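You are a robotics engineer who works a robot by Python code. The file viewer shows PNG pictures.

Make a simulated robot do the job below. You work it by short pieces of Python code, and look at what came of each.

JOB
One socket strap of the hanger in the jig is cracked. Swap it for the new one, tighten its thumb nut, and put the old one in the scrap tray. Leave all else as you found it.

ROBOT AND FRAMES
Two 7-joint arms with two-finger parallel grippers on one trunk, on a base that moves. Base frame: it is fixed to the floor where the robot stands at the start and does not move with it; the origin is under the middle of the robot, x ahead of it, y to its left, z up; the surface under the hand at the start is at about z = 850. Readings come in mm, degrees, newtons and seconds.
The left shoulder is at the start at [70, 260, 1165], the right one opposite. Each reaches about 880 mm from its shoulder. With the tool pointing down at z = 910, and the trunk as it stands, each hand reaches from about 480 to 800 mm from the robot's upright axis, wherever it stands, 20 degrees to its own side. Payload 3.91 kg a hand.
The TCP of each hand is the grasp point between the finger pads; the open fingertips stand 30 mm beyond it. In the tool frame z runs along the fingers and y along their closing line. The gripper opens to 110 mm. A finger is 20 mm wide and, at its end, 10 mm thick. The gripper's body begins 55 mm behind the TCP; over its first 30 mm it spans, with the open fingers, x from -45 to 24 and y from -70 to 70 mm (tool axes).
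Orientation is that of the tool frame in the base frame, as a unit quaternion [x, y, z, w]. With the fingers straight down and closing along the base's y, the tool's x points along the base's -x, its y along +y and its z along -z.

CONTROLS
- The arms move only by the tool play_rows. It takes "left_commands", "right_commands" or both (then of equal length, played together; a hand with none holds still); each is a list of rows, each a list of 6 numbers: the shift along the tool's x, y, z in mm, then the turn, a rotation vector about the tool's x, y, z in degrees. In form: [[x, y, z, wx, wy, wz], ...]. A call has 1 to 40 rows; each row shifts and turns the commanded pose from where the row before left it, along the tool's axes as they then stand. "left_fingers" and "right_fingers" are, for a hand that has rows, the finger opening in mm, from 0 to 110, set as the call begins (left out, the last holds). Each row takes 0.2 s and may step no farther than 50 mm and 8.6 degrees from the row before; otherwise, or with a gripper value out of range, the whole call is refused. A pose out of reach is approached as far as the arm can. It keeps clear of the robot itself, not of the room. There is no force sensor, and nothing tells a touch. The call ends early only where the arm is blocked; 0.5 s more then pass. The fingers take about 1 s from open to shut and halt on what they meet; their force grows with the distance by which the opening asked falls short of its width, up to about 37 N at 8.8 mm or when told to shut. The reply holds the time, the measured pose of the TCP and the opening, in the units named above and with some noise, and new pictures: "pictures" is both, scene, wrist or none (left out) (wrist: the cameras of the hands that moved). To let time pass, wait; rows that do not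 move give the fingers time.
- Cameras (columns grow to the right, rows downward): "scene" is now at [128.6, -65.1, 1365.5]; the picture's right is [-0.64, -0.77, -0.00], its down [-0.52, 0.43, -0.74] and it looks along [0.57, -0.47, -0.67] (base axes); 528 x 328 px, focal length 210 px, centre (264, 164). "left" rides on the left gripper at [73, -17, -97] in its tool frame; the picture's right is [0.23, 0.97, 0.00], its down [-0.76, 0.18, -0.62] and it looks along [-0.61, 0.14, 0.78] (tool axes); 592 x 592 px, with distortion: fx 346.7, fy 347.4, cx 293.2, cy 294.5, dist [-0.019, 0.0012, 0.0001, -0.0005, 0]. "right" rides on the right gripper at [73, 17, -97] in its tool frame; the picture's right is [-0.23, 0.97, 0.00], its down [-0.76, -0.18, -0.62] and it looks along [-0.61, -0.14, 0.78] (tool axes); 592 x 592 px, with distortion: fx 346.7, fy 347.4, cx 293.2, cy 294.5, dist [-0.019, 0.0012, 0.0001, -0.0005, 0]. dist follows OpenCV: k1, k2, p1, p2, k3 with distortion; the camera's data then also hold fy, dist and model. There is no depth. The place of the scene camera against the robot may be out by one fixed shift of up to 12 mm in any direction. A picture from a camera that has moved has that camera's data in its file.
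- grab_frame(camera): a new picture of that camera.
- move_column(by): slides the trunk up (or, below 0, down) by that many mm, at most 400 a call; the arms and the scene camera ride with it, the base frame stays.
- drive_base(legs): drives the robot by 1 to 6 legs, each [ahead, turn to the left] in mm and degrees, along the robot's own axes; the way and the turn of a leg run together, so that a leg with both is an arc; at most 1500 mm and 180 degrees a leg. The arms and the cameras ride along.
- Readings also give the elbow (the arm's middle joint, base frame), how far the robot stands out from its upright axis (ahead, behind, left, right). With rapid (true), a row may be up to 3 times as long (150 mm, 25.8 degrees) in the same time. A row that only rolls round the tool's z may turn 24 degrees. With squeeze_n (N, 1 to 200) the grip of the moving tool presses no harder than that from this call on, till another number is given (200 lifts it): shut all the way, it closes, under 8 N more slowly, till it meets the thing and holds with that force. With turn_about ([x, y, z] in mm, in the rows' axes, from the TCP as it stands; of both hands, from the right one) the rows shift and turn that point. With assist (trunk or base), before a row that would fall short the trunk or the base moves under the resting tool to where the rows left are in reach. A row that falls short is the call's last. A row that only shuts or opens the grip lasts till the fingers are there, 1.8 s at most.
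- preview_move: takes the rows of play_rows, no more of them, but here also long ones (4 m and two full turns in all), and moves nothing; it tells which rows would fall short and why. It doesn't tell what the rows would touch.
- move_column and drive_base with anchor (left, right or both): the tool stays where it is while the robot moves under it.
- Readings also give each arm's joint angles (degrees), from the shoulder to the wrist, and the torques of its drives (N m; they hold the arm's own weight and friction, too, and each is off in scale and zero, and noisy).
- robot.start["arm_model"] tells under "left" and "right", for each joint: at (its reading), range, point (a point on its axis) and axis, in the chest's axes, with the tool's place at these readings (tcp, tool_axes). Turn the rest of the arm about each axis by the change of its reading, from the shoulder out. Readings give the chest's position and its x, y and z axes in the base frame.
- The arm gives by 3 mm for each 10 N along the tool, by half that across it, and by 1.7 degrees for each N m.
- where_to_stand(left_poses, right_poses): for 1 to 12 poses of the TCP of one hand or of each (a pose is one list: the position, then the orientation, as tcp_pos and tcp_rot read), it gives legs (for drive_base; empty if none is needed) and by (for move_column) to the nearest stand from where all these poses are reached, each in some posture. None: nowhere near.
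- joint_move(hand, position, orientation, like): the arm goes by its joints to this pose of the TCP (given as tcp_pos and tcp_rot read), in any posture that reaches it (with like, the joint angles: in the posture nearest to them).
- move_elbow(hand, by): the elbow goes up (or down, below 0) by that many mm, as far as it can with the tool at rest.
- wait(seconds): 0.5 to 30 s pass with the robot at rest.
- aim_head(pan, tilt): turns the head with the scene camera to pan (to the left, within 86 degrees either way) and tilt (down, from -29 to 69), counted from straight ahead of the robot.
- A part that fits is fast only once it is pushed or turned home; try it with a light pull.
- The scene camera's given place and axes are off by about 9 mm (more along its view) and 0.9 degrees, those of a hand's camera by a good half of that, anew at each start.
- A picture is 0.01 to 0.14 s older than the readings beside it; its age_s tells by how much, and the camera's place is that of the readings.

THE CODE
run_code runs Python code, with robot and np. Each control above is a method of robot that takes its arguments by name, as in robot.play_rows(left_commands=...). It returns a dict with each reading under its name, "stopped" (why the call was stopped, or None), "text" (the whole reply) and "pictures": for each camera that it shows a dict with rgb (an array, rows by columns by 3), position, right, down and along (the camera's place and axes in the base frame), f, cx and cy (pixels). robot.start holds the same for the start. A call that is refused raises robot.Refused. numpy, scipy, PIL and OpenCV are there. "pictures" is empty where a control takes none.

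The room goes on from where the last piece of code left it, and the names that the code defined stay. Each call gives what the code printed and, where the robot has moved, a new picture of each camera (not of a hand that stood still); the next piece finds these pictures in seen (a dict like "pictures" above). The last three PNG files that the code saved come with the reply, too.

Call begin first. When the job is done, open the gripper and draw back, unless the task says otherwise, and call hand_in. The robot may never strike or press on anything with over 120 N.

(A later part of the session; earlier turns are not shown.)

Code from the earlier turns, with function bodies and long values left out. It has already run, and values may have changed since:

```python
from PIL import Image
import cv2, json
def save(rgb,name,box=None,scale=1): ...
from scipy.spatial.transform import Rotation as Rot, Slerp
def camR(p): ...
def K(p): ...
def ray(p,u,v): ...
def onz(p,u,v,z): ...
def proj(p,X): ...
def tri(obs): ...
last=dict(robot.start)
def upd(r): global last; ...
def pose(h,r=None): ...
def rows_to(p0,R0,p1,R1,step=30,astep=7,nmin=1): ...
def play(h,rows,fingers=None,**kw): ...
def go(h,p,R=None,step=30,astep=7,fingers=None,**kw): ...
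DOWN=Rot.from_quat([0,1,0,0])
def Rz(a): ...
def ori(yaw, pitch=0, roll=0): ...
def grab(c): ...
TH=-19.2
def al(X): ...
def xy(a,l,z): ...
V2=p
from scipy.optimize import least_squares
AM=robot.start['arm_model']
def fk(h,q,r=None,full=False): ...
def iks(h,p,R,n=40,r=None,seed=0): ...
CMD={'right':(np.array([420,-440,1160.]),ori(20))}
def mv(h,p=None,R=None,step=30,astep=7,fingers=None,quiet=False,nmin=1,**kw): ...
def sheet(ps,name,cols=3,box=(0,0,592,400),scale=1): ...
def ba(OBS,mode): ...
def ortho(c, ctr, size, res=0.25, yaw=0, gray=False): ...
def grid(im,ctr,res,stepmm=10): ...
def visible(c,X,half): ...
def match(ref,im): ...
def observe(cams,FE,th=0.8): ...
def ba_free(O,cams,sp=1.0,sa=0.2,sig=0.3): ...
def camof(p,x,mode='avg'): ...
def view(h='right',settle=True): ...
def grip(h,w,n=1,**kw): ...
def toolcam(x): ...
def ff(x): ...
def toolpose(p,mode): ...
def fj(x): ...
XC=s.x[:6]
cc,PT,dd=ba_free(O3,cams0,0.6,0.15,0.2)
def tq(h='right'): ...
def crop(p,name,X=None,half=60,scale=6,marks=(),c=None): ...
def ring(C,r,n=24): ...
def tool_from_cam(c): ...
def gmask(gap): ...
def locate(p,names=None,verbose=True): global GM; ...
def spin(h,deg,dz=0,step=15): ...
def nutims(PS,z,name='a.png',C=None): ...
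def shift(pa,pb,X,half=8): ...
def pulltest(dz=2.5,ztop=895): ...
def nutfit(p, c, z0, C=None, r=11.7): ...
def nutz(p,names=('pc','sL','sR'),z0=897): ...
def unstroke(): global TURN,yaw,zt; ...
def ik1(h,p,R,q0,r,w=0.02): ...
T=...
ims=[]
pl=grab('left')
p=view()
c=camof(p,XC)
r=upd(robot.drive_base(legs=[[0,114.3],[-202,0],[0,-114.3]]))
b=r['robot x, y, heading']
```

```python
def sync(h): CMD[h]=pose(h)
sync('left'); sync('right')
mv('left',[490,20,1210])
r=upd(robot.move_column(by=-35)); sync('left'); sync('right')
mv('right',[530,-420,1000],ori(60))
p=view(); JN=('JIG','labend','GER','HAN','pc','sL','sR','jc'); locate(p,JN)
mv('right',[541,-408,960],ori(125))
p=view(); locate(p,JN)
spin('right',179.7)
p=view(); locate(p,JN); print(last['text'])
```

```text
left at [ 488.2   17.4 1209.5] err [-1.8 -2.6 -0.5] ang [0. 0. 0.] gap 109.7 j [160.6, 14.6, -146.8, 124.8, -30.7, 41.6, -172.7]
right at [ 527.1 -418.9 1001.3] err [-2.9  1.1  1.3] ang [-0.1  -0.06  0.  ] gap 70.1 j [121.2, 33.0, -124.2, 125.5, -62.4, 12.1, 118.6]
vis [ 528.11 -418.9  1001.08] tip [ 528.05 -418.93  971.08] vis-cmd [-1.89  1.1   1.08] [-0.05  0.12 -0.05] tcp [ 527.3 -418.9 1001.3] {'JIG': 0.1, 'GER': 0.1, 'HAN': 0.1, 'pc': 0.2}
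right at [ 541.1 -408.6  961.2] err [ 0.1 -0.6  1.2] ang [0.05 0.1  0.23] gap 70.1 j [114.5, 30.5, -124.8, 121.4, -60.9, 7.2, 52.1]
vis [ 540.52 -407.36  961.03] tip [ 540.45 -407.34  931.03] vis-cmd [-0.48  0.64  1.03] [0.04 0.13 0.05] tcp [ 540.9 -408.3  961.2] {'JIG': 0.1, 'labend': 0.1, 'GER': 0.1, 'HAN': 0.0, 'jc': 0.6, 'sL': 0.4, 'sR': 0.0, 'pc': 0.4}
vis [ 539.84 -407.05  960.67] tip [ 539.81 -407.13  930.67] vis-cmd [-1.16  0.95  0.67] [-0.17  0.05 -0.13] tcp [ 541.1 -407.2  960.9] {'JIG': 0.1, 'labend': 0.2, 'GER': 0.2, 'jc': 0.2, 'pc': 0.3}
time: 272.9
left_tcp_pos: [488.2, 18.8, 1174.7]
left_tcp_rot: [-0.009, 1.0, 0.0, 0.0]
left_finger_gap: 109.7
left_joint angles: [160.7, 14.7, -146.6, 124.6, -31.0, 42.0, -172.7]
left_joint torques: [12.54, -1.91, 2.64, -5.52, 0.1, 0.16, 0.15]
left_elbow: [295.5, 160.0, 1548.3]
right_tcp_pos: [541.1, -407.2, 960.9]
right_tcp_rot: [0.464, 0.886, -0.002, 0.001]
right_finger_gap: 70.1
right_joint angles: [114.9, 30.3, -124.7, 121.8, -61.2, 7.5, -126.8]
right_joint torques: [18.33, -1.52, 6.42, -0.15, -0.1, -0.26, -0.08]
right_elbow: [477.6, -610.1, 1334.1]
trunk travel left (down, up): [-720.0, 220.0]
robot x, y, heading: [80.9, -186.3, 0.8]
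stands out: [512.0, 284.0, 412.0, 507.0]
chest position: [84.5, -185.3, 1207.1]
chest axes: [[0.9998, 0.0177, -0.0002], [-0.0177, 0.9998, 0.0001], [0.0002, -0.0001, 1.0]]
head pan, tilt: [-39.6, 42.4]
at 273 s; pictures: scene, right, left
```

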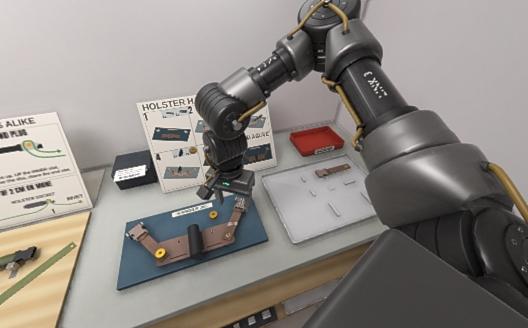

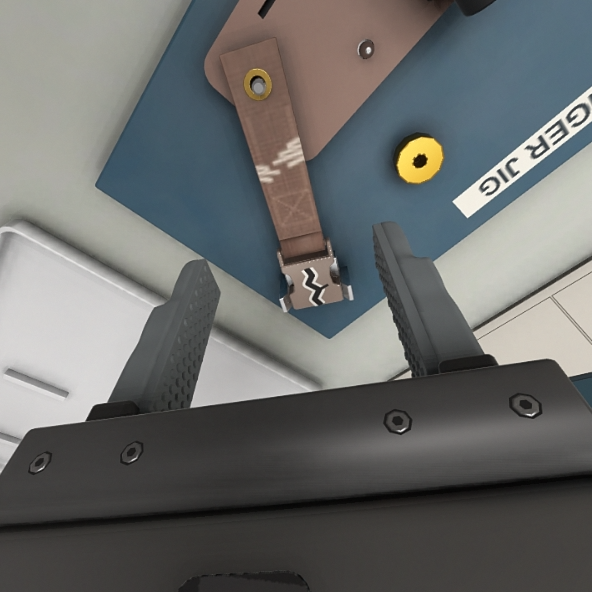

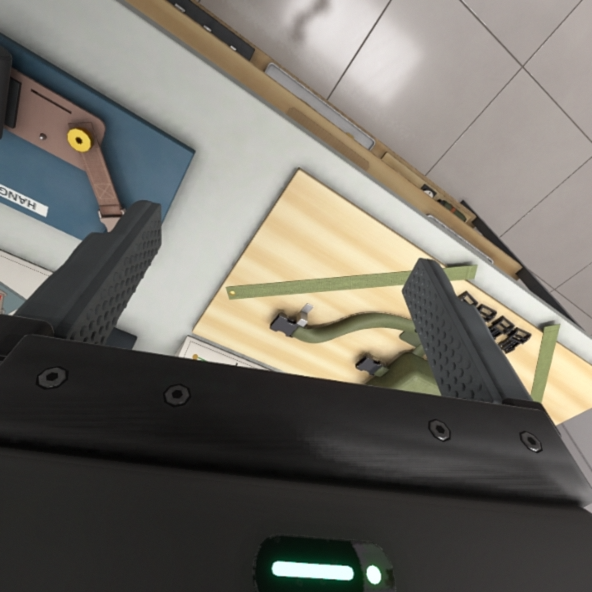

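```python
SA=-55.3; U=Rz(SA).apply([1,0,0]); N=Rz(SA).apply([0,1,0]); STUD=np.array([504.9,-356.9,888.8])
def sn(X): d=np.array(X)-STUD; return np.array([d@U,d@N,X[2]])
def fsn(s,n,z): X=STUD+s*U+n*N; X[2]=z; return X
def strapview(c,z,s0=55,size=(70,170),res=0.15,org=None,ang=None):
    org=STUD if org is None else org; ang=SA if ang is None else ang
    u=Rz(ang).apply([1,0,0]); ctr=np.array(org)+s0*u; ctr[2]=z
    im=ortho(c,ctr,size,res,yaw=ang); im=np.ascontiguousarray(np.rot90(im,-1)); h,w=im.shape[:2]   # right = +s, up = +n
    for s in range(-20,140,10):
        j=int(round((w-1)/2+(s-s0)/res)); cv2.line(im,(j,0),(j,8),(0,255,0),1); cv2.putText(im,str(s),(j-8,20),0,.35,(0,255,0),1); cv2.circle(im,(j,h//2),1,(255,0,0),-1)
        for n in (-12.5,12.5): cv2.circle(im,(j,int(round((h-1)/2-n/res))),1,(0,255,0),-1)
    return im
Image.fromarray(np.vstack([strapview(p['c'],882.3),strapview(p['c'],887)])).save('a.png')
grip('right',44)
mv('right',fsn(62,0,925)+[0.8,-0.6,0],step=10)
p=view(); locate(p,JN); print(sn(p['vt']))
```

```text
gap 44.2 [541.2, -407.2, 960.7]
right at [ 540.6 -408.9  925.9] err [-0.4  -0.43  0.9 ] ang [-0.26  0.    0.02] gap 44.2 j [110.2, 29.8, -125.8, 120.3, -59.9, 3.0, -128.0]
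vis [ 539.6  -407.87  925.64] tip [ 539.56 -407.95  895.64] vis-cmd [-1.4   0.61  0.64] [-0.17  0.07 -0.16] tcp [ 540.4 -408.9  926. ] {'JIG': 0.1, 'labend': 0.1, 'jc': 0.2, 'pc': 0.2}
[ 61.65  -0.49 925.64]
at 275 s; pictures: scene, right, a.png
```

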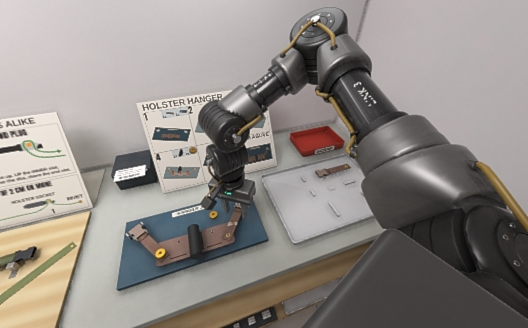

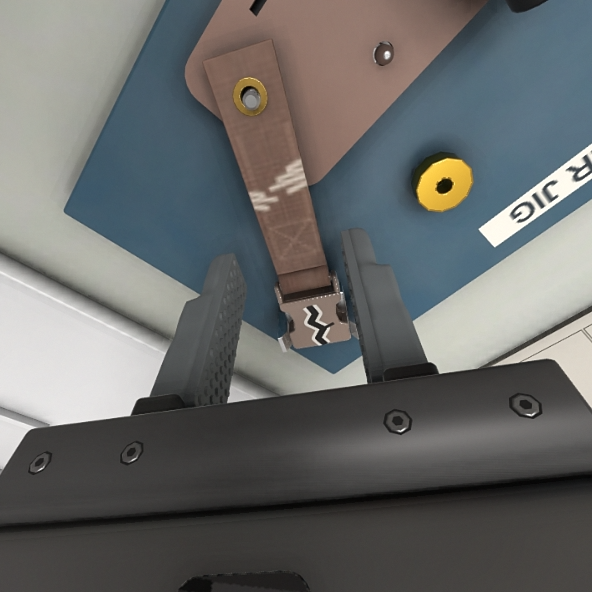

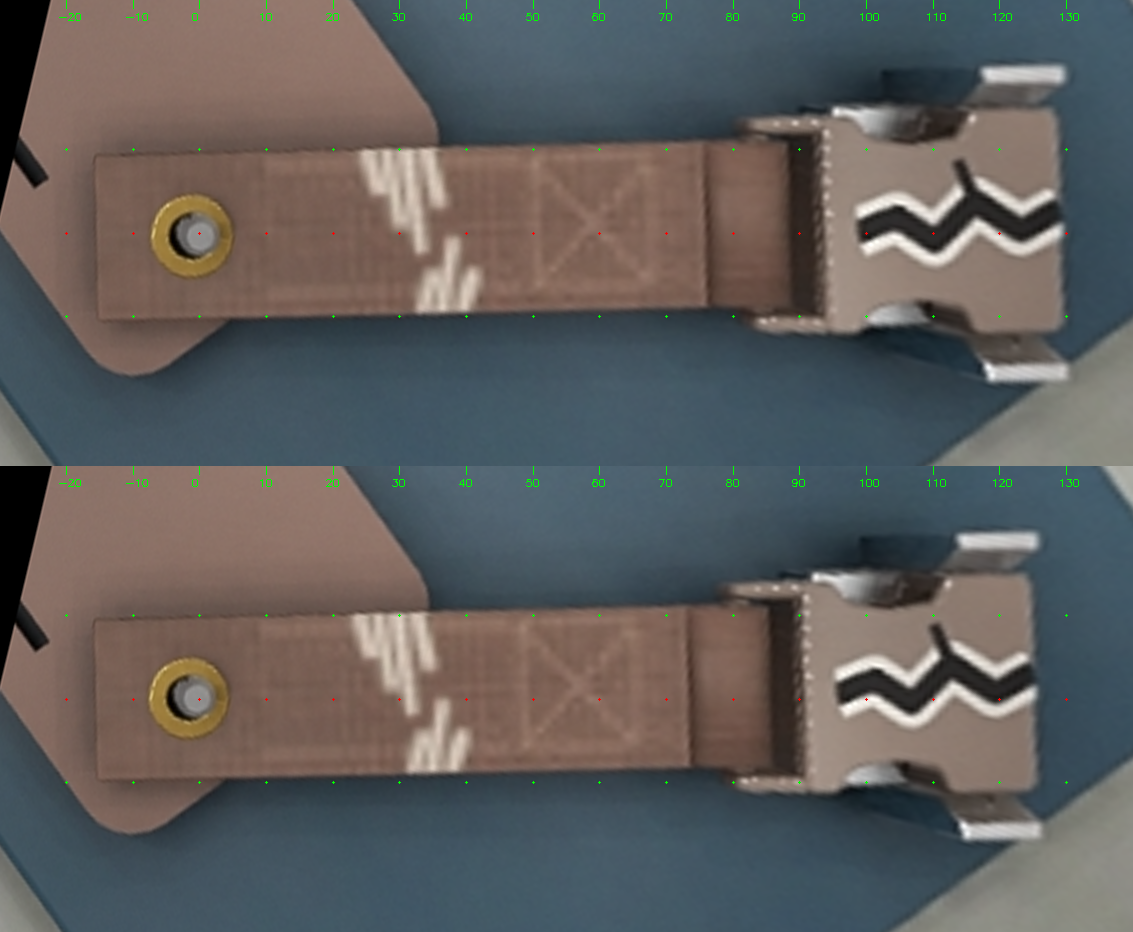

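```python
SA=-54.1; U=Rz(SA).apply([1,0,0]); N=Rz(SA).apply([0,1,0])
OFF=np.array([1.2,-0.6,-0.5])
mv('right',fsn(61,-0.3,905)+OFF,ori(SA),step=7)
p=view(); locate(p,JN); print(sn(p['vt']),np.degrees((p['vR']*DOWN.inv()).as_rotvec())); G0=p
grip('right',0,squeeze_n=25)
p=view(); locate(p,JN); print(sn(p['vt']),p['gap']); G1=p
Image.fromarray(np.vstack([strapview(G0['c'],882.3),strapview(G1['c'],882.3)])).save('a.png')
```

```text
right at [ 540.9 -406.6  904.2] err [-0.73  0.49 -0.3 ] ang [-0.2   0.1  -0.31] gap 44.2 j [108.1, 28.9, -127.4, 119.2, -58.0, 0.9, -129.4]
vis [ 539.67 -406.28  904.85] tip [ 539.6  -406.37  874.85] vis-cmd [-1.96  0.81  0.35] [-0.17  0.12 -0.41] tcp [ 540.9 -406.6  904. ] {'JIG': 0.1, 'labend': 0.1, 'jc': 0.1, 'pc': 0.1}
[ 60.38  -0.79 904.85] [ -0.22   0.03 -54.51]
gap 23.9 [541.1, -406.6, 904.0]
vis [ 539.89 -406.83  904.71] tip [ 539.76 -406.93  874.71] vis-cmd [-1.73  0.26  0.21] [-0.2   0.25 -0.31] tcp [ 539.7 -406.3  905.2] {'JIG': 0.1, 'labend': 0.2, 'jc': 0.3, 'pc': 0.4}
[ 60.96  -0.93 904.71] 23.9
at 280 s; pictures: scene, right, a.png
```

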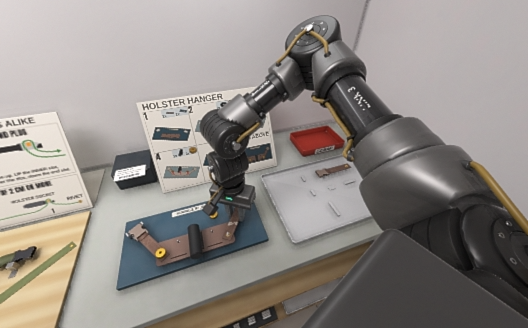

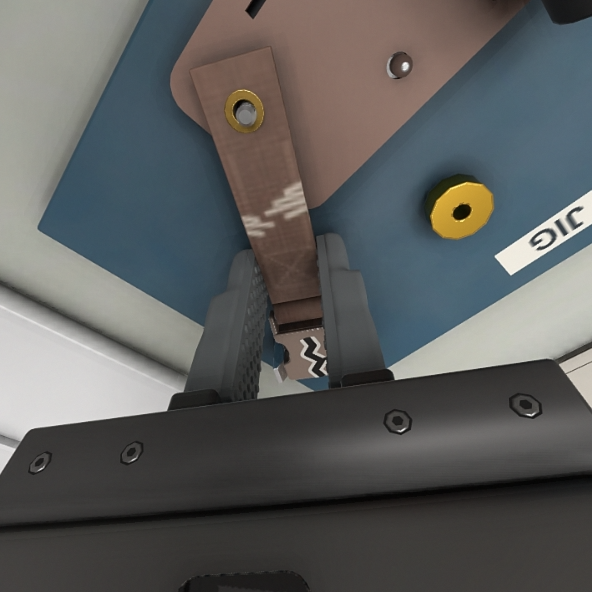

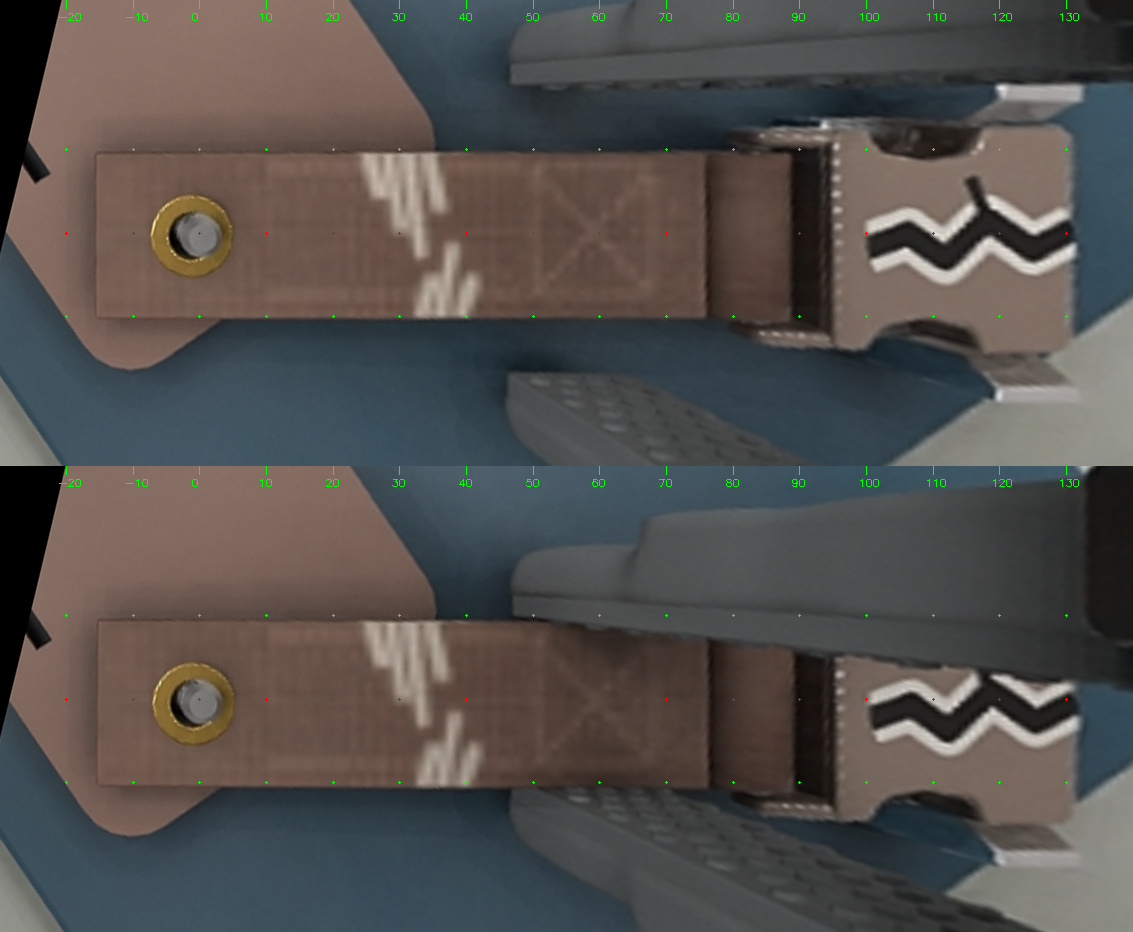

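```python
ims=[]
for k in range(5):
    mv('right',CMD['right'][0]+[0,0,3]+(0.6*U+0.3*N if k==0 else 0),quiet=True)
    p=view(); locate(p,JN); print(sn(p['vt']),p['gap'],'eyelet shift',shift(G1,p,fsn(-1,10,882.3)),shift(G1,p,PT['fray1']))
    ims.append(p)
    if p['gap']<20: break
sheet([G1]+ims,'a.png',3,(130,0,450,400),1.7)
```

```text
vis [ 540.16 -406.92  907.82] tip [ 540.02 -407.06  877.82] vis-cmd [-2.06  0.48  0.32] [-0.27  0.26 -0.21] tcp [ 539.9 -406.5  907.1] {'JIG': 0.1, 'labend': 0.2, 'jc': 0.3, 'pc': 0.4}
[ 61.19  -0.77 907.82] 23.9 eyelet shift (0.1, -0.3, 0.97) (-0.2, 0.0, 1.0)
vis [ 540.41 -407.04  910.62] tip [ 540.24 -407.14  880.62] vis-cmd [-1.81  0.36  0.12] [-0.2   0.33 -0.16] tcp [ 540.5 -407.4  911.3] {'JIG': 0.1, 'labend': 0.2, 'jc': 0.3, 'pc': 0.4}
[ 61.44  -0.63 910.62] 23.9 eyelet shift (0.1, -0.9, 0.94) (-0.2, 0.0, 1.0)
vis [ 540.45 -407.07  913.95] tip [ 540.32 -407.19  883.95] vis-cmd [-1.77  0.33  0.45] [-0.24  0.26 -0.14] tcp [ 539.2 -408.   914.2] {'JIG': 0.1, 'labend': 0.2, 'jc': 0.3, 'pc': 0.5}
[ 61.49  -0.62 913.95] 23.9 eyelet shift (0.1, -1.8, 0.92) (-0.2, 0.0, 1.0)
vis [ 539.97 -407.97  916.82] tip [ 539.84 -408.07  886.82] vis-cmd [-2.25 -0.57  0.32] [-0.2   0.26 -0.12] tcp [ 539.7 -408.8  916.5] {'JIG': 0.1, 'labend': 0.2, 'jc': 0.2, 'pc': 0.3}
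[ 61.93  -1.53 916.82] 23.9 eyelet shift None (-0.2, 0.0, 1.0)
vis [ 540.28 -407.89  920.63] tip [ 540.16 -408.02  890.63] vis-cmd [-1.94 -0.49  1.13] [-0.24  0.22 -0.13] tcp [ 540.5 -408.3  920.1] {'JIG': 0.1, 'labend': 0.2, 'jc': 0.3, 'pc': 0.4}
[ 62.05  -1.24 920.63] 23.9 eyelet shift None (-0.2, 0.0, 1.0)
at 285 s; pictures: scene, right, a.png
```

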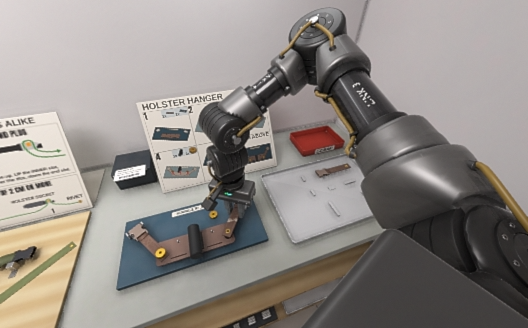

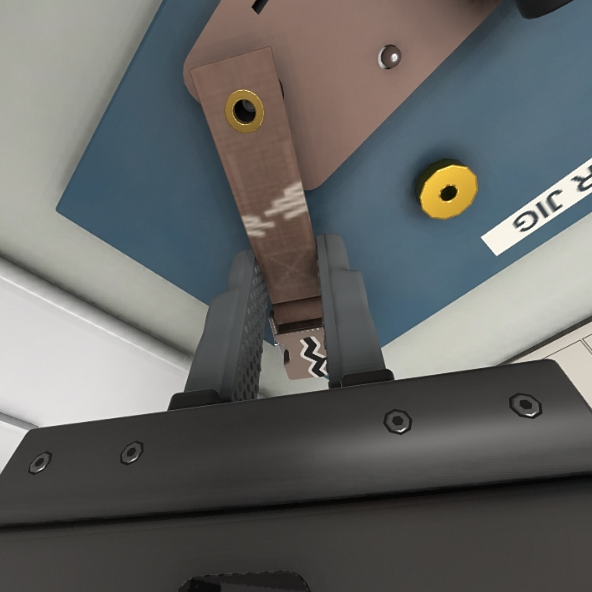

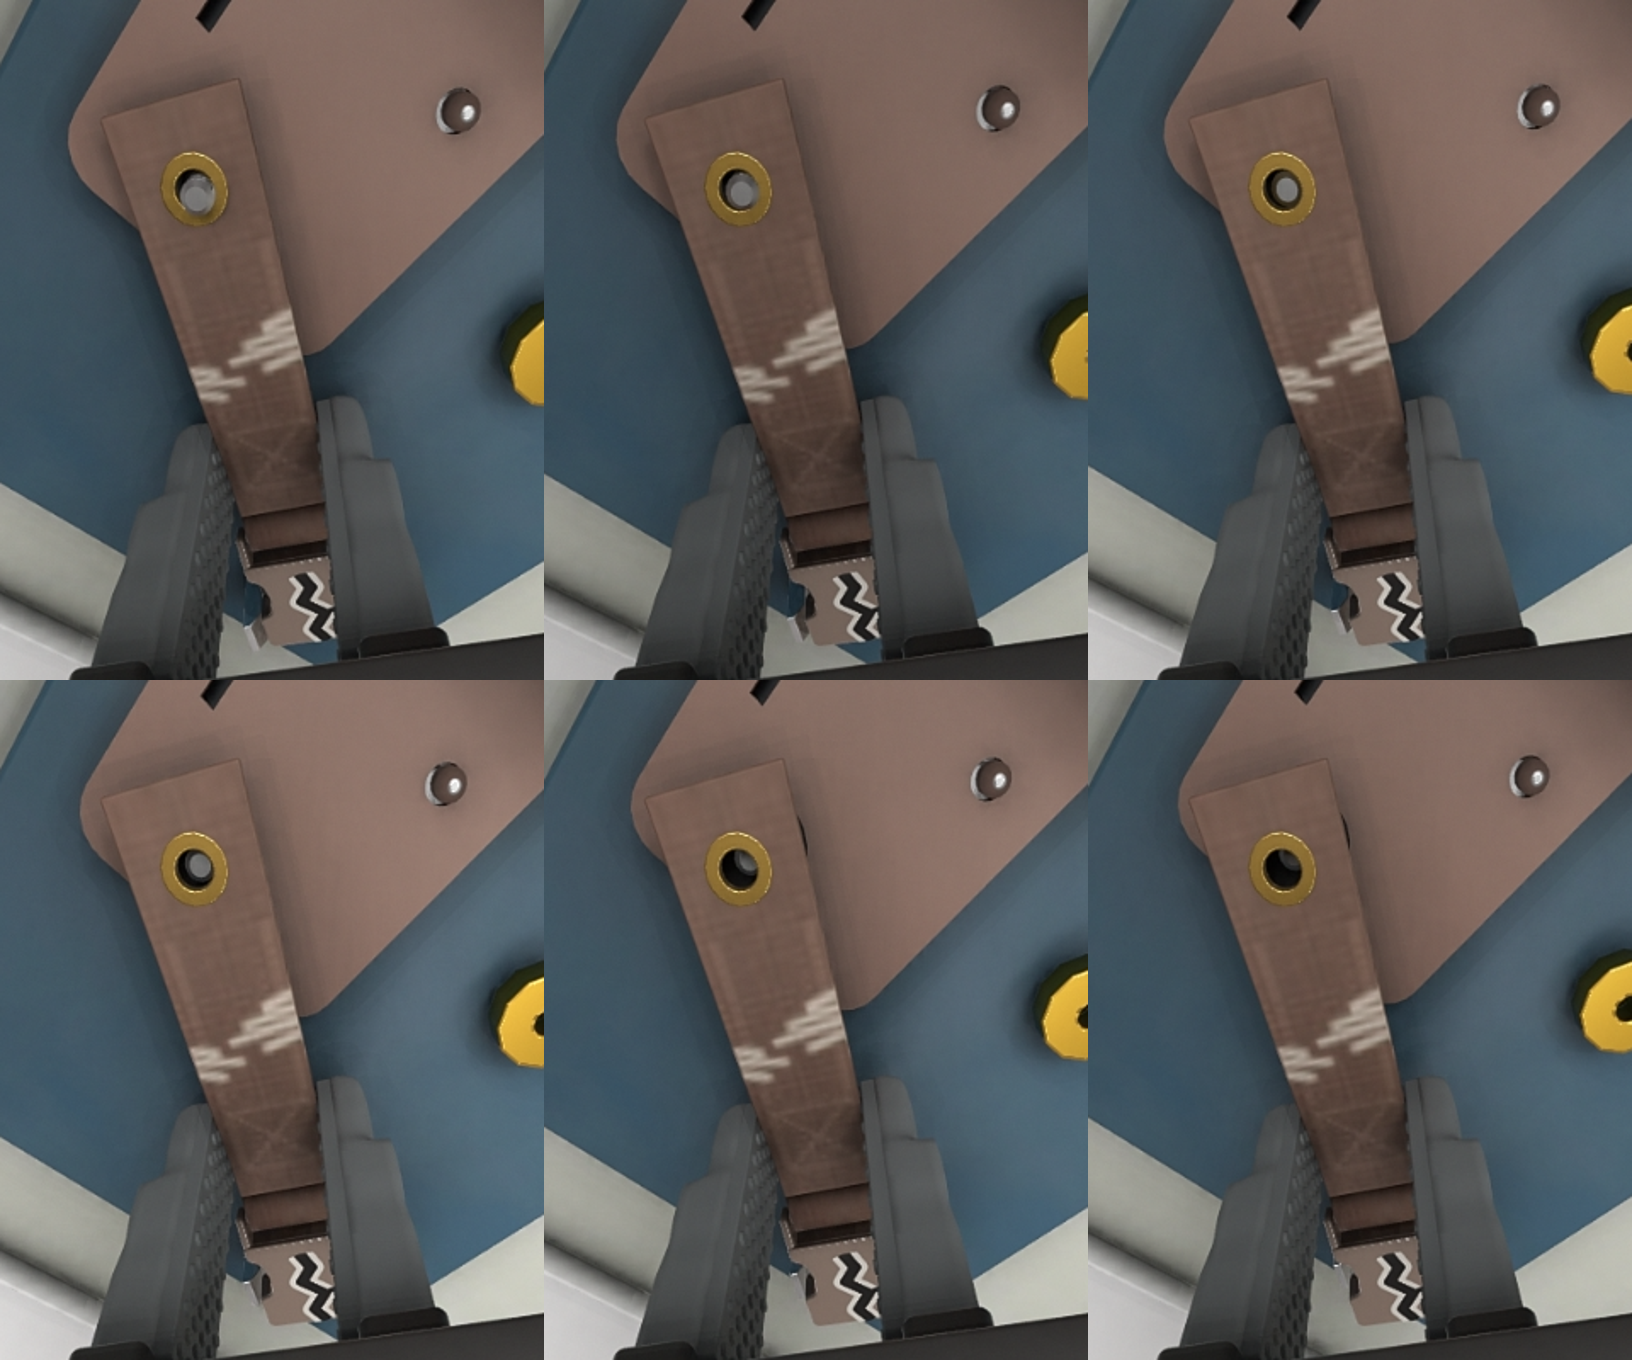

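```python
TEACH=[G1]+ims
mv('right',CMD['right'][0]+[0,0,30],step=8)
mv('right',[520,-480,965],step=15)
p=view(); locate(p,JN); PW=p
spin('right',-235.1,step=12)
print(np.degrees((CMD['right'][1]*DOWN.inv()).as_rotvec()),last['right_finger_gap'])
mv('right',xy(730,-560,965),step=20)
p=view(); W1=p; print(last['text'])
Image.fromarray(np.hstack([PW['rgb'],W1['rgb']])).save('a.png')
```

```text
right at [ 539.7 -407.7  949.2] err [-2.52 -0.3  -0.3 ] ang [-0.2  0.1  0.2] gap 23.9 j [113.7, 30.3, -125.1, 121.4, -60.7, 6.3, -128.7]
right at [ 517.2 -480.6  966.7] err [-2.8 -0.6  1.7] ang [-0.2  0.1  0.2] gap 23.9 j [116.7, 43.4, -125.1, 126.7, -66.2, 6.1, -136.3]
vis [ 517.01 -481.21  966.77] tip [ 516.96 -481.29  936.77] vis-cmd [-2.99 -1.21  1.77] [-0.15  0.1   0.12] tcp [ 517.2 -480.6  966.6] {'jc': 0.0}
[-0.  -0.  70.8] 23.9
right at [ 503.6 -767.8  965.5] err [-1.63  1.12  0.5 ] ang [0.03 0.16 0.24] gap 23.9 j [124.6, 75.7, -130.2, 96.2, -82.9, 7.4, 38.1]
time: 296.9
left_tcp_pos: [488.2, 18.0, 1174.9]
left_tcp_rot: [-0.009, 1.0, 0.0, 0.0]
left_finger_gap: 109.7
left_joint angles: [160.8, 14.7, -146.5, 124.5, -31.0, 42.2, -172.7]
left_joint torques: [12.53, -2.18, 2.77, -5.53, 0.06, 0.16, 0.14]
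left_elbow: [294.0, 158.2, 1547.7]
right_tcp_pos: [503.7, -767.7, 965.5]
right_tcp_rot: [-0.581, 0.814, 0.002, 0.0]
right_finger_gap: 23.9
right_joint angles: [124.7, 75.7, -130.2, 96.2, -82.9, 7.5, 38.1]
right_joint torques: [11.6, -10.01, 7.62, 0.65, -0.1, -0.3, -0.13]
right_elbow: [276.3, -803.6, 1257.2]
trunk travel left (down, up): [-720.0, 220.0]
robot x, y, heading: [80.9, -186.3, 0.8]
stands out: [470.0, 284.0, 412.0, 690.0]
chest position: [84.6, -185.3, 1206.7]
chest axes: [[0.9998, 0.0177, -0.0002], [-0.0177, 0.9998, 0.0002], [0.0002, -0.0002, 1.0]]
head pan, tilt: [-39.6, 42.4]
at 297 s; pictures: scene, right, a.png
```

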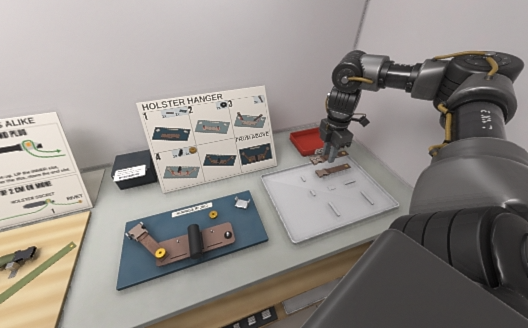

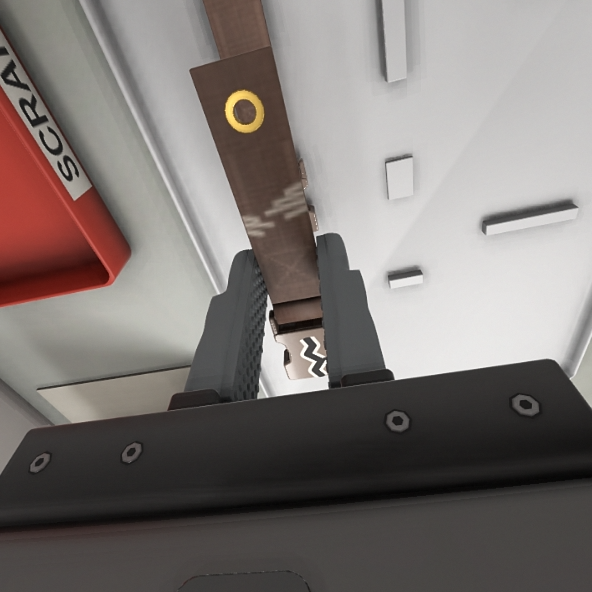

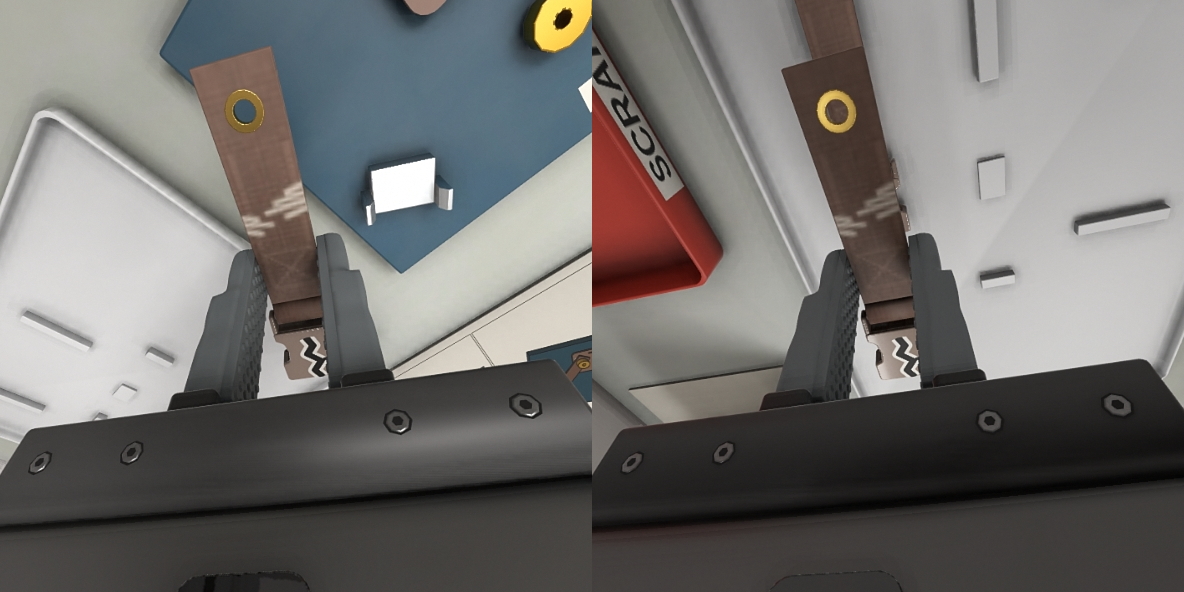

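```python
cV2=camof(V2,XC,'cam'); cW1=camof(W1,XC)
X,e=tri([(cV2,298,268),(cW1,112,281)]); print('rim FL',al(X),e)
X,e=tri([(cV2,297,248),(cW1,131,253)]); print('foot FL',al(X),e)
for n,(u,v,z) in dict(rimFR=(112,283,878),rimBL=(305,343,878),wallR1=(0,215,850),wallR2=(100,325,850),wallB=(400,343,850)).items(): print(n,al(onz(cV2,u,v,z)))
def tilt(yaw,t,hd=TH): return Rot.from_rotvec(np.radians(-t)*Rz(hd).apply([0,1,0]))*ori(yaw)
for t in (0,6,10,15):
    rows=rows_to(*CMD['right'],xy(915,-632,945),tilt(70.8,t))+rows_to(xy(915,-632,945),tilt(70.8,t),xy(915,-632,890),tilt(70.8,t))
    print(t,robot.preview_move(right_commands=rows)['text'])
```

```text
rim FL [ 848.61 -540.1   885.99] [array([0.3, 1.2]), array([ 1.6, -1.3])]
foot FL [ 849.72 -539.84  852.69] [array([0.2, 0.5]), array([ 0.6, -0.5])]
rimFR [ 853.55 -738.13  878.  ]
rimBL [ 992.57 -540.61  878.  ]
wallR1 [ 777.46 -822.96  850.  ]
wallR2 [ 955.23 -812.42  850.  ]
wallB [1053.51 -398.56  850.  ]
0 right hand would fall short: row 6, 7 (row 6: joint 3 at its end (1 is at the shoulder); short by 8.0 mm and 0.0 degrees; another posture of the arm reaches the last pose; with assist the robot looks for a place from which the rows are in reach)
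6 right hand would fall short: row 7 (row 7: joint 3 at its end (1 is at the shoulder); short by 7.0 mm and 0.0 degrees; another posture of the arm reaches the last pose; with assist the robot looks for a place from which the rows are in reach)
10 every row is in reach
15 every row is in reach
at 297 s; pictures: scene
```

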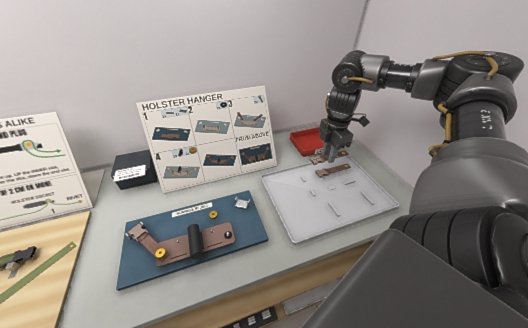

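```python
mv('right',xy(820,-600,960),tilt(70.8,8),step=20); print(al(last['right_elbow']))
mv('right',xy(908,-628,945),tilt(70.8,12),step=20); print(al(last['right_elbow']))
p=view(); W2=p; c=camof(p,XC)
a=p['rgb'].copy()
for z,col in ((885,(0,255,0)),(853,(0,255,255))):
    P=[xy(a_,l_,z) for a_,l_ in [(849+136*i/20,-540) for i in range(21)]+[(849,-540-188*i/20) for i in range(21)]+[(985,-540-188*i/20) for i in range(21)]]
    for u,v in proj(c,P): cv2.circle(a,(int(u),int(v)),1,col,-1)
save(a,'a.png',None,1.6)
```

```text
right at [ 575.5 -835.   960.6] err [-1.57  1.3   0.6 ] ang [0.13 0.17 0.28] gap 23.9 j [117.1, 69.5, -130.2, 74.6, -71.1, 9.5, 24.4]
[ 552.28 -639.34 1264.4 ]
right at [ 648.7 -891.3  945.5] err [-2.27  0.38  0.5 ] ang [0.21 0.12 0.24] gap 23.9 j [99.9, 55.2, -125.6, 37.6, -64.2, 23.9, 8.8]
[ 622.34 -562.31 1233.7 ]
at 301 s; pictures: scene, right, a.png
```

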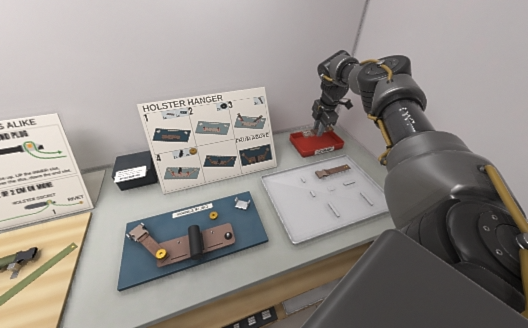

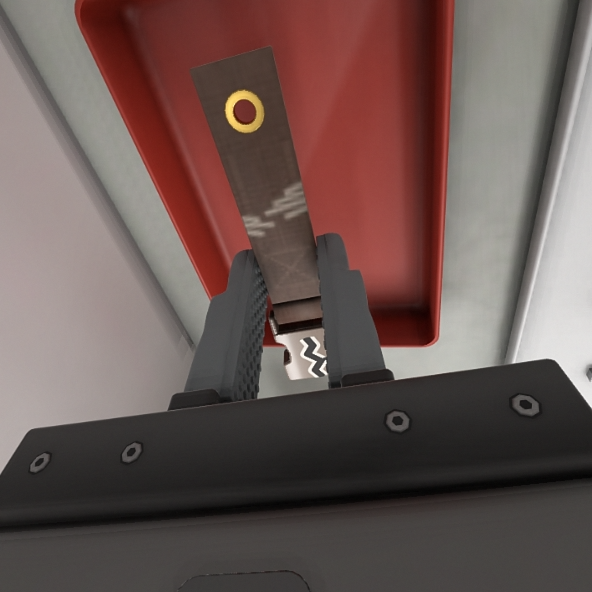

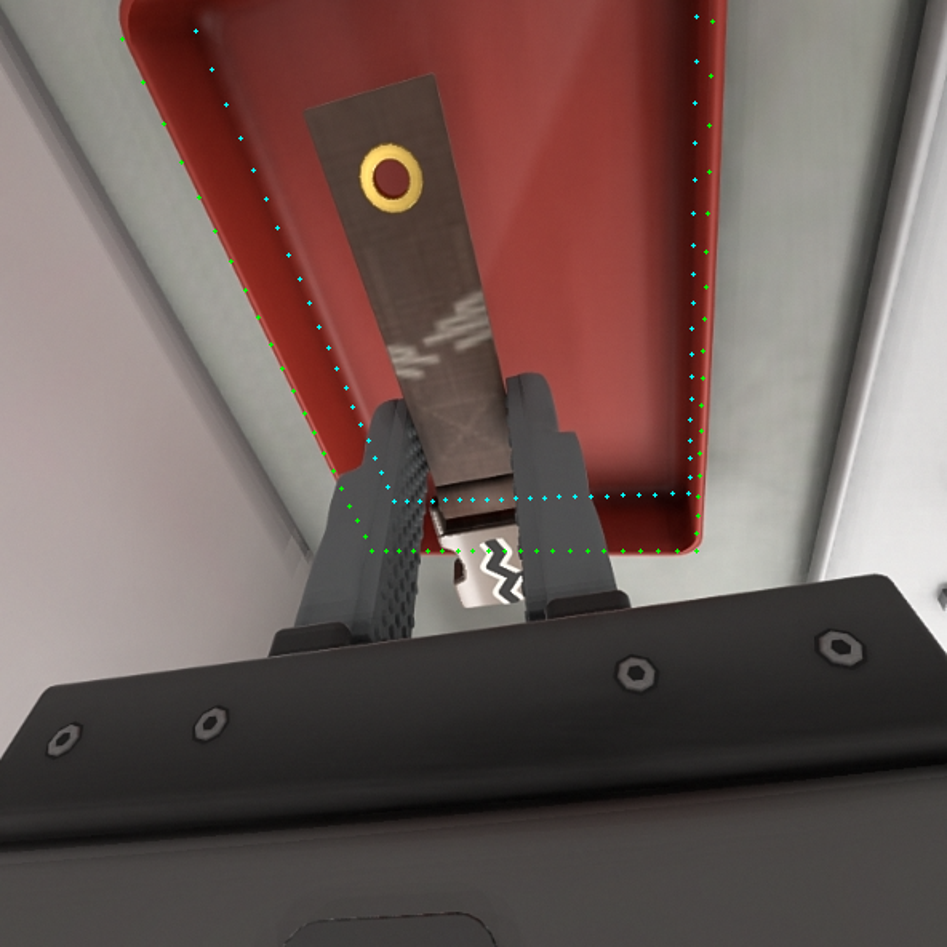

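```python
mv('right',xy(908,-628,900),step=10)
mv('right',xy(908,-628,890),step=3); print(tq())
p=view(); A=p['rgb']
grip('right',33); upd(robot.wait(seconds=0.5))
mv('right',xy(903,-628,950),step=10)
p=view(); 
Image.fromarray(np.hstack([A,p['rgb']])).save('a.png')
```

```text
right at [ 650.  -892.   901.6] err [-0.97 -0.32  1.6 ] ang [0.24 0.28 0.24] gap 23.9 j [93.0, 54.7, -123.3, 36.3, -59.2, 24.0, 10.6]
right at [ 649.6 -891.8  890.8] err [-1.37 -0.12  0.8 ] ang [0.24 0.28 0.24] gap 23.9 j [91.2, 54.3, -123.1, 35.2, -57.9, 24.6, 10.8]
[18.59 -0.74  3.5  -2.55  0.28 -0.24 -0.05]
gap 33.0 [649.9, -892.0, 890.7]
right at [ 645.5 -889.6  951.3] err [-0.74  0.43  1.3 ] ang [0.24 0.28 0.24] gap 33.0 j [100.5, 56.4, -123.4, 39.2, -65.9, 21.5, 8.2]
at 307 s; pictures: scene, right, a.png
```

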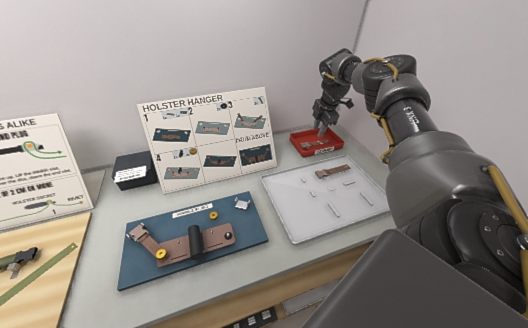

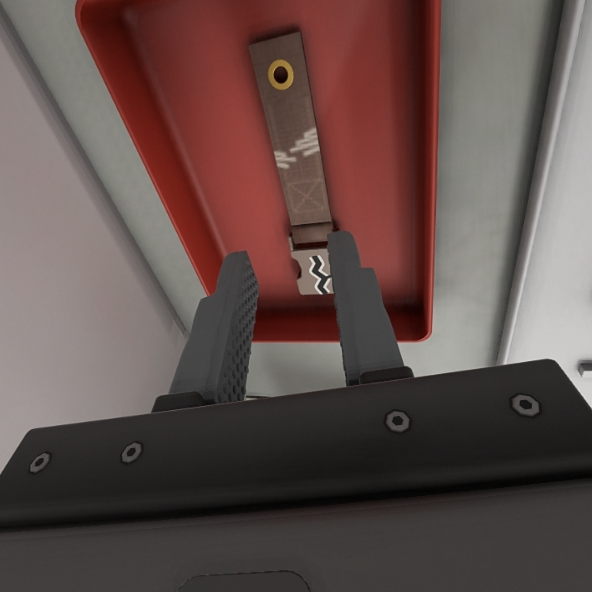

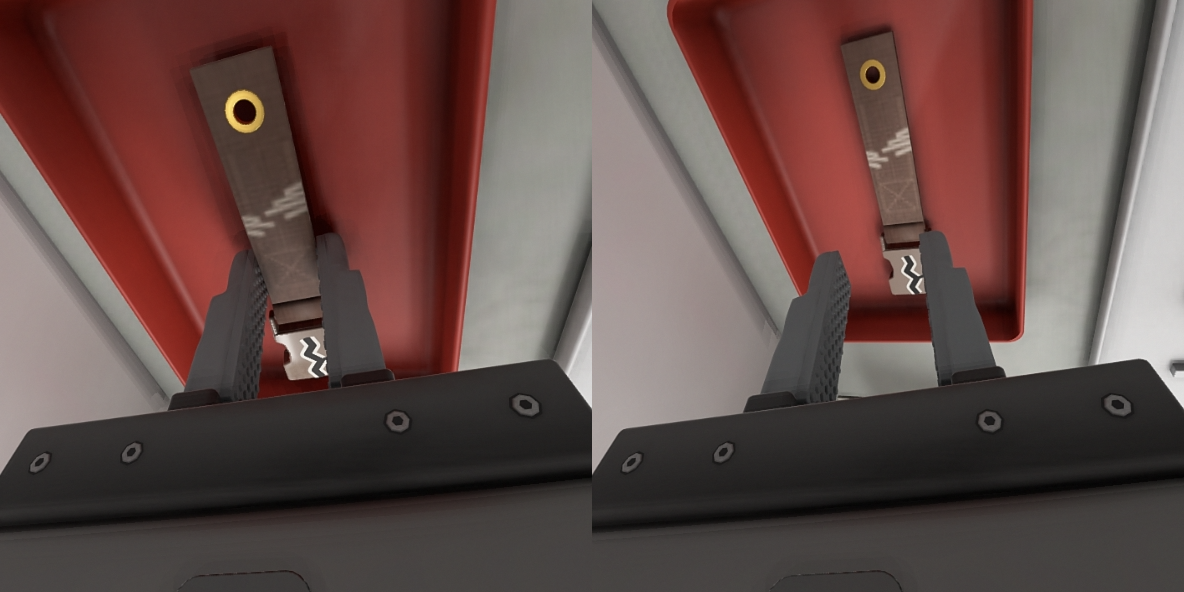

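```python
mv('right',xy(820,-600,960),tilt(70.8,8),step=20,fingers=70); print(al(last['right_elbow']))
NV=[]
mv('right',xy(760,-600,945),ori(70.8),step=20); print(al(last['right_elbow'])); NV.append(view())
print(last['text'])
mv('right',xy(760,-620,935),ori(-10),step=20); print(al(last['right_elbow'])); NV.append(view())
mv('right',xy(760,-600,935),tilt(-10,22),step=20); print(al(last['right_elbow'])); NV.append(view())
sheet(NV,'a.png',3)
```

```text
right at [ 575.6 -836.   959.3] err [-1.47  0.3  -0.7 ] ang [-0.21  0.06  0.17] gap 69.8 j [112.8, 70.9, -121.8, 74.1, -74.8, 6.5, 23.0]
[ 548.27 -645.18 1249.3 ]
right at [ 519.6 -818.   946.2] err [-0.81 -1.44  1.2 ] ang [-0.2   0.28  0.08] gap 69.8 j [112.8, 74.6, -121.1, 81.2, -82.2, 7.1, 25.6]
[ 532.63 -659.84 1240.1 ]
time: 310.8
left_tcp_pos: [489.1, 17.3, 1173.7]
left_tcp_rot: [-0.009, 1.0, 0.0, 0.0]
left_finger_gap: 109.7
left_joint angles: [160.8, 14.7, -146.5, 124.6, -31.0, 42.2, -172.7]
left_joint torques: [12.45, -1.79, 2.89, -5.58, 0.07, 0.18, 0.11]
left_elbow: [293.4, 159.0, 1549.1]
right_tcp_pos: [519.5, -816.1, 945.8]
right_tcp_rot: [-0.58, 0.815, 0.0, -0.002]
right_finger_gap: 69.8
right_joint angles: [112.8, 74.7, -121.0, 81.4, -82.2, 7.1, 25.7]
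right_joint torques: [12.07, -6.73, 7.45, 0.08, -0.06, -0.28, -0.12]
right_elbow: [286.0, -798.3, 1240.1]
trunk travel left (down, up): [-720.0, 220.0]
robot x, y, heading: [80.9, -186.3, 0.8]
stands out: [486.0, 284.0, 411.0, 730.0]
chest position: [84.8, -185.0, 1206.3]
chest axes: [[0.9998, 0.0177, -0.0002], [-0.0177, 0.9998, 0.0003], [0.0002, -0.0003, 1.0]]
head pan, tilt: [-39.6, 42.4]
right at [ 513.1 -836.2  935.8] err [-0.73 -0.75  0.8 ] ang [ 0.11 -0.01  0.13] gap 69.8 j [108.3, 75.8, -117.6, 77.6, -81.3, 6.6, 102.0]
[ 532.21 -662.   1231.5 ]
right at [ 518.5 -817.7  936.1] err [-1.91 -1.14  1.1 ] ang [-0.18 -0.09  0.16] gap 69.8 j [108.4, 90.1, -113.7, 101.9, -65.6, -12.6, 110.3]
[ 454.35 -711.77 1204.5 ]
at 316 s; pictures: scene, right, a.png
```

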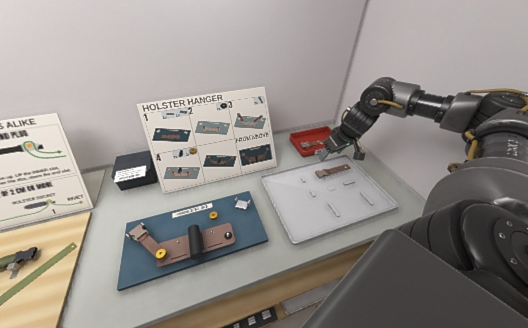

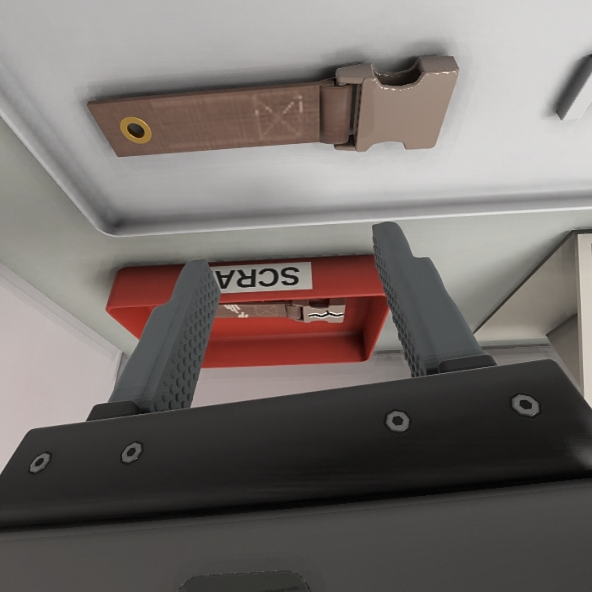

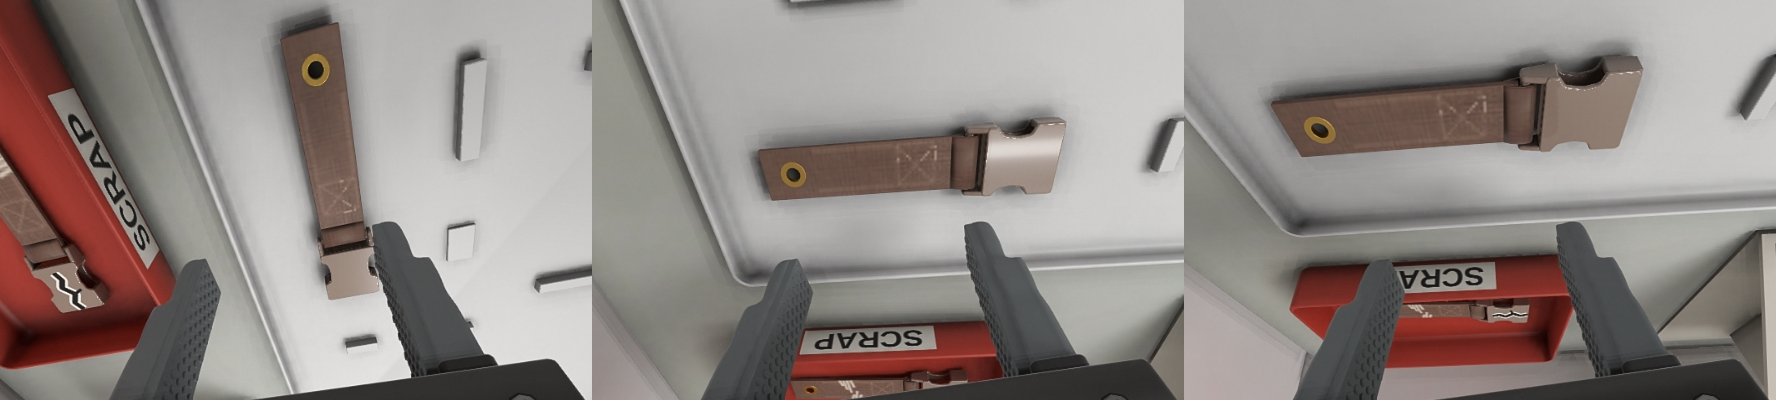

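```python
mv('right',xy(750,-610,935),ori(30),step=20); print(al(last['right_elbow'])); NV.append(view())
mv('right',xy(745,-615,935),ori(150),step=20); print(al(last['right_elbow'])); NV.append(view())
mv('right',xy(745,-600,935),ori(70.8),step=20); print(al(last['right_elbow'])); NV.append(view())
cn={i:camof(p,XC) for i,p in enumerate(NV)}
E0,e=tri([(cn[0],315.5,70),(cn[1],793-592,175),(cn[2],1320-1184,130)]); print(E0,al(E0),e)
S0,e=tri([(cn[0],338,198),(cn[1],917-592,163),(cn[2],1464-1184,117)]); print(S0,al(S0),e)
NA=np.degrees(np.arctan2(*(S0-E0)[[1,0]])); print(NA)
Image.fromarray(np.vstack([strapview(cn[i],E0[2],org=E0,ang=NA,size=(50,170),res=0.2) for i in range(6)])).save('a.png')
```

```text
right at [ 506.8 -823.5  935.6] err [-0.87 -0.78  0.6 ] ang [ 0.2  -0.3   0.13] gap 69.8 j [112.1, 77.2, -121.2, 82.9, -80.8, 6.0, 65.8]
[ 523.53 -672.33 1235.2 ]
right at [ 502.  -826.2  936.1] err [ 0.69 -0.4   1.1 ] ang [-0.   -0.    0.23] gap 69.8 j [118.5, 76.9, -129.7, 83.6, -79.1, 7.6, -54.0]
[ 518.49 -669.11 1244.7 ]
right at [ 506.7 -811.7  934.4] err [ 0.46 -0.07 -0.6 ] ang [ 0.07 -0.09  0.14] gap 69.8 j [113.8, 77.0, -123.4, 85.8, -80.3, 6.0, 27.8]
[ 519.4  -668.68 1238.  ]
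[ 474.75 -866.88  863.28] [ 733.43 -662.54  863.28] [array([ 0. , -1.2]), array([ 1. , -0.8]), array([0.1, 1.2])]
[ 493.76 -809.28  862.76] [ 732.44 -601.88  862.76] [array([ 0.5, -0.9]), array([0.5, 0.6]), array([0.3, 0.2])]
71.73540556818264
at 326 s; pictures: scene, right, a.png
```

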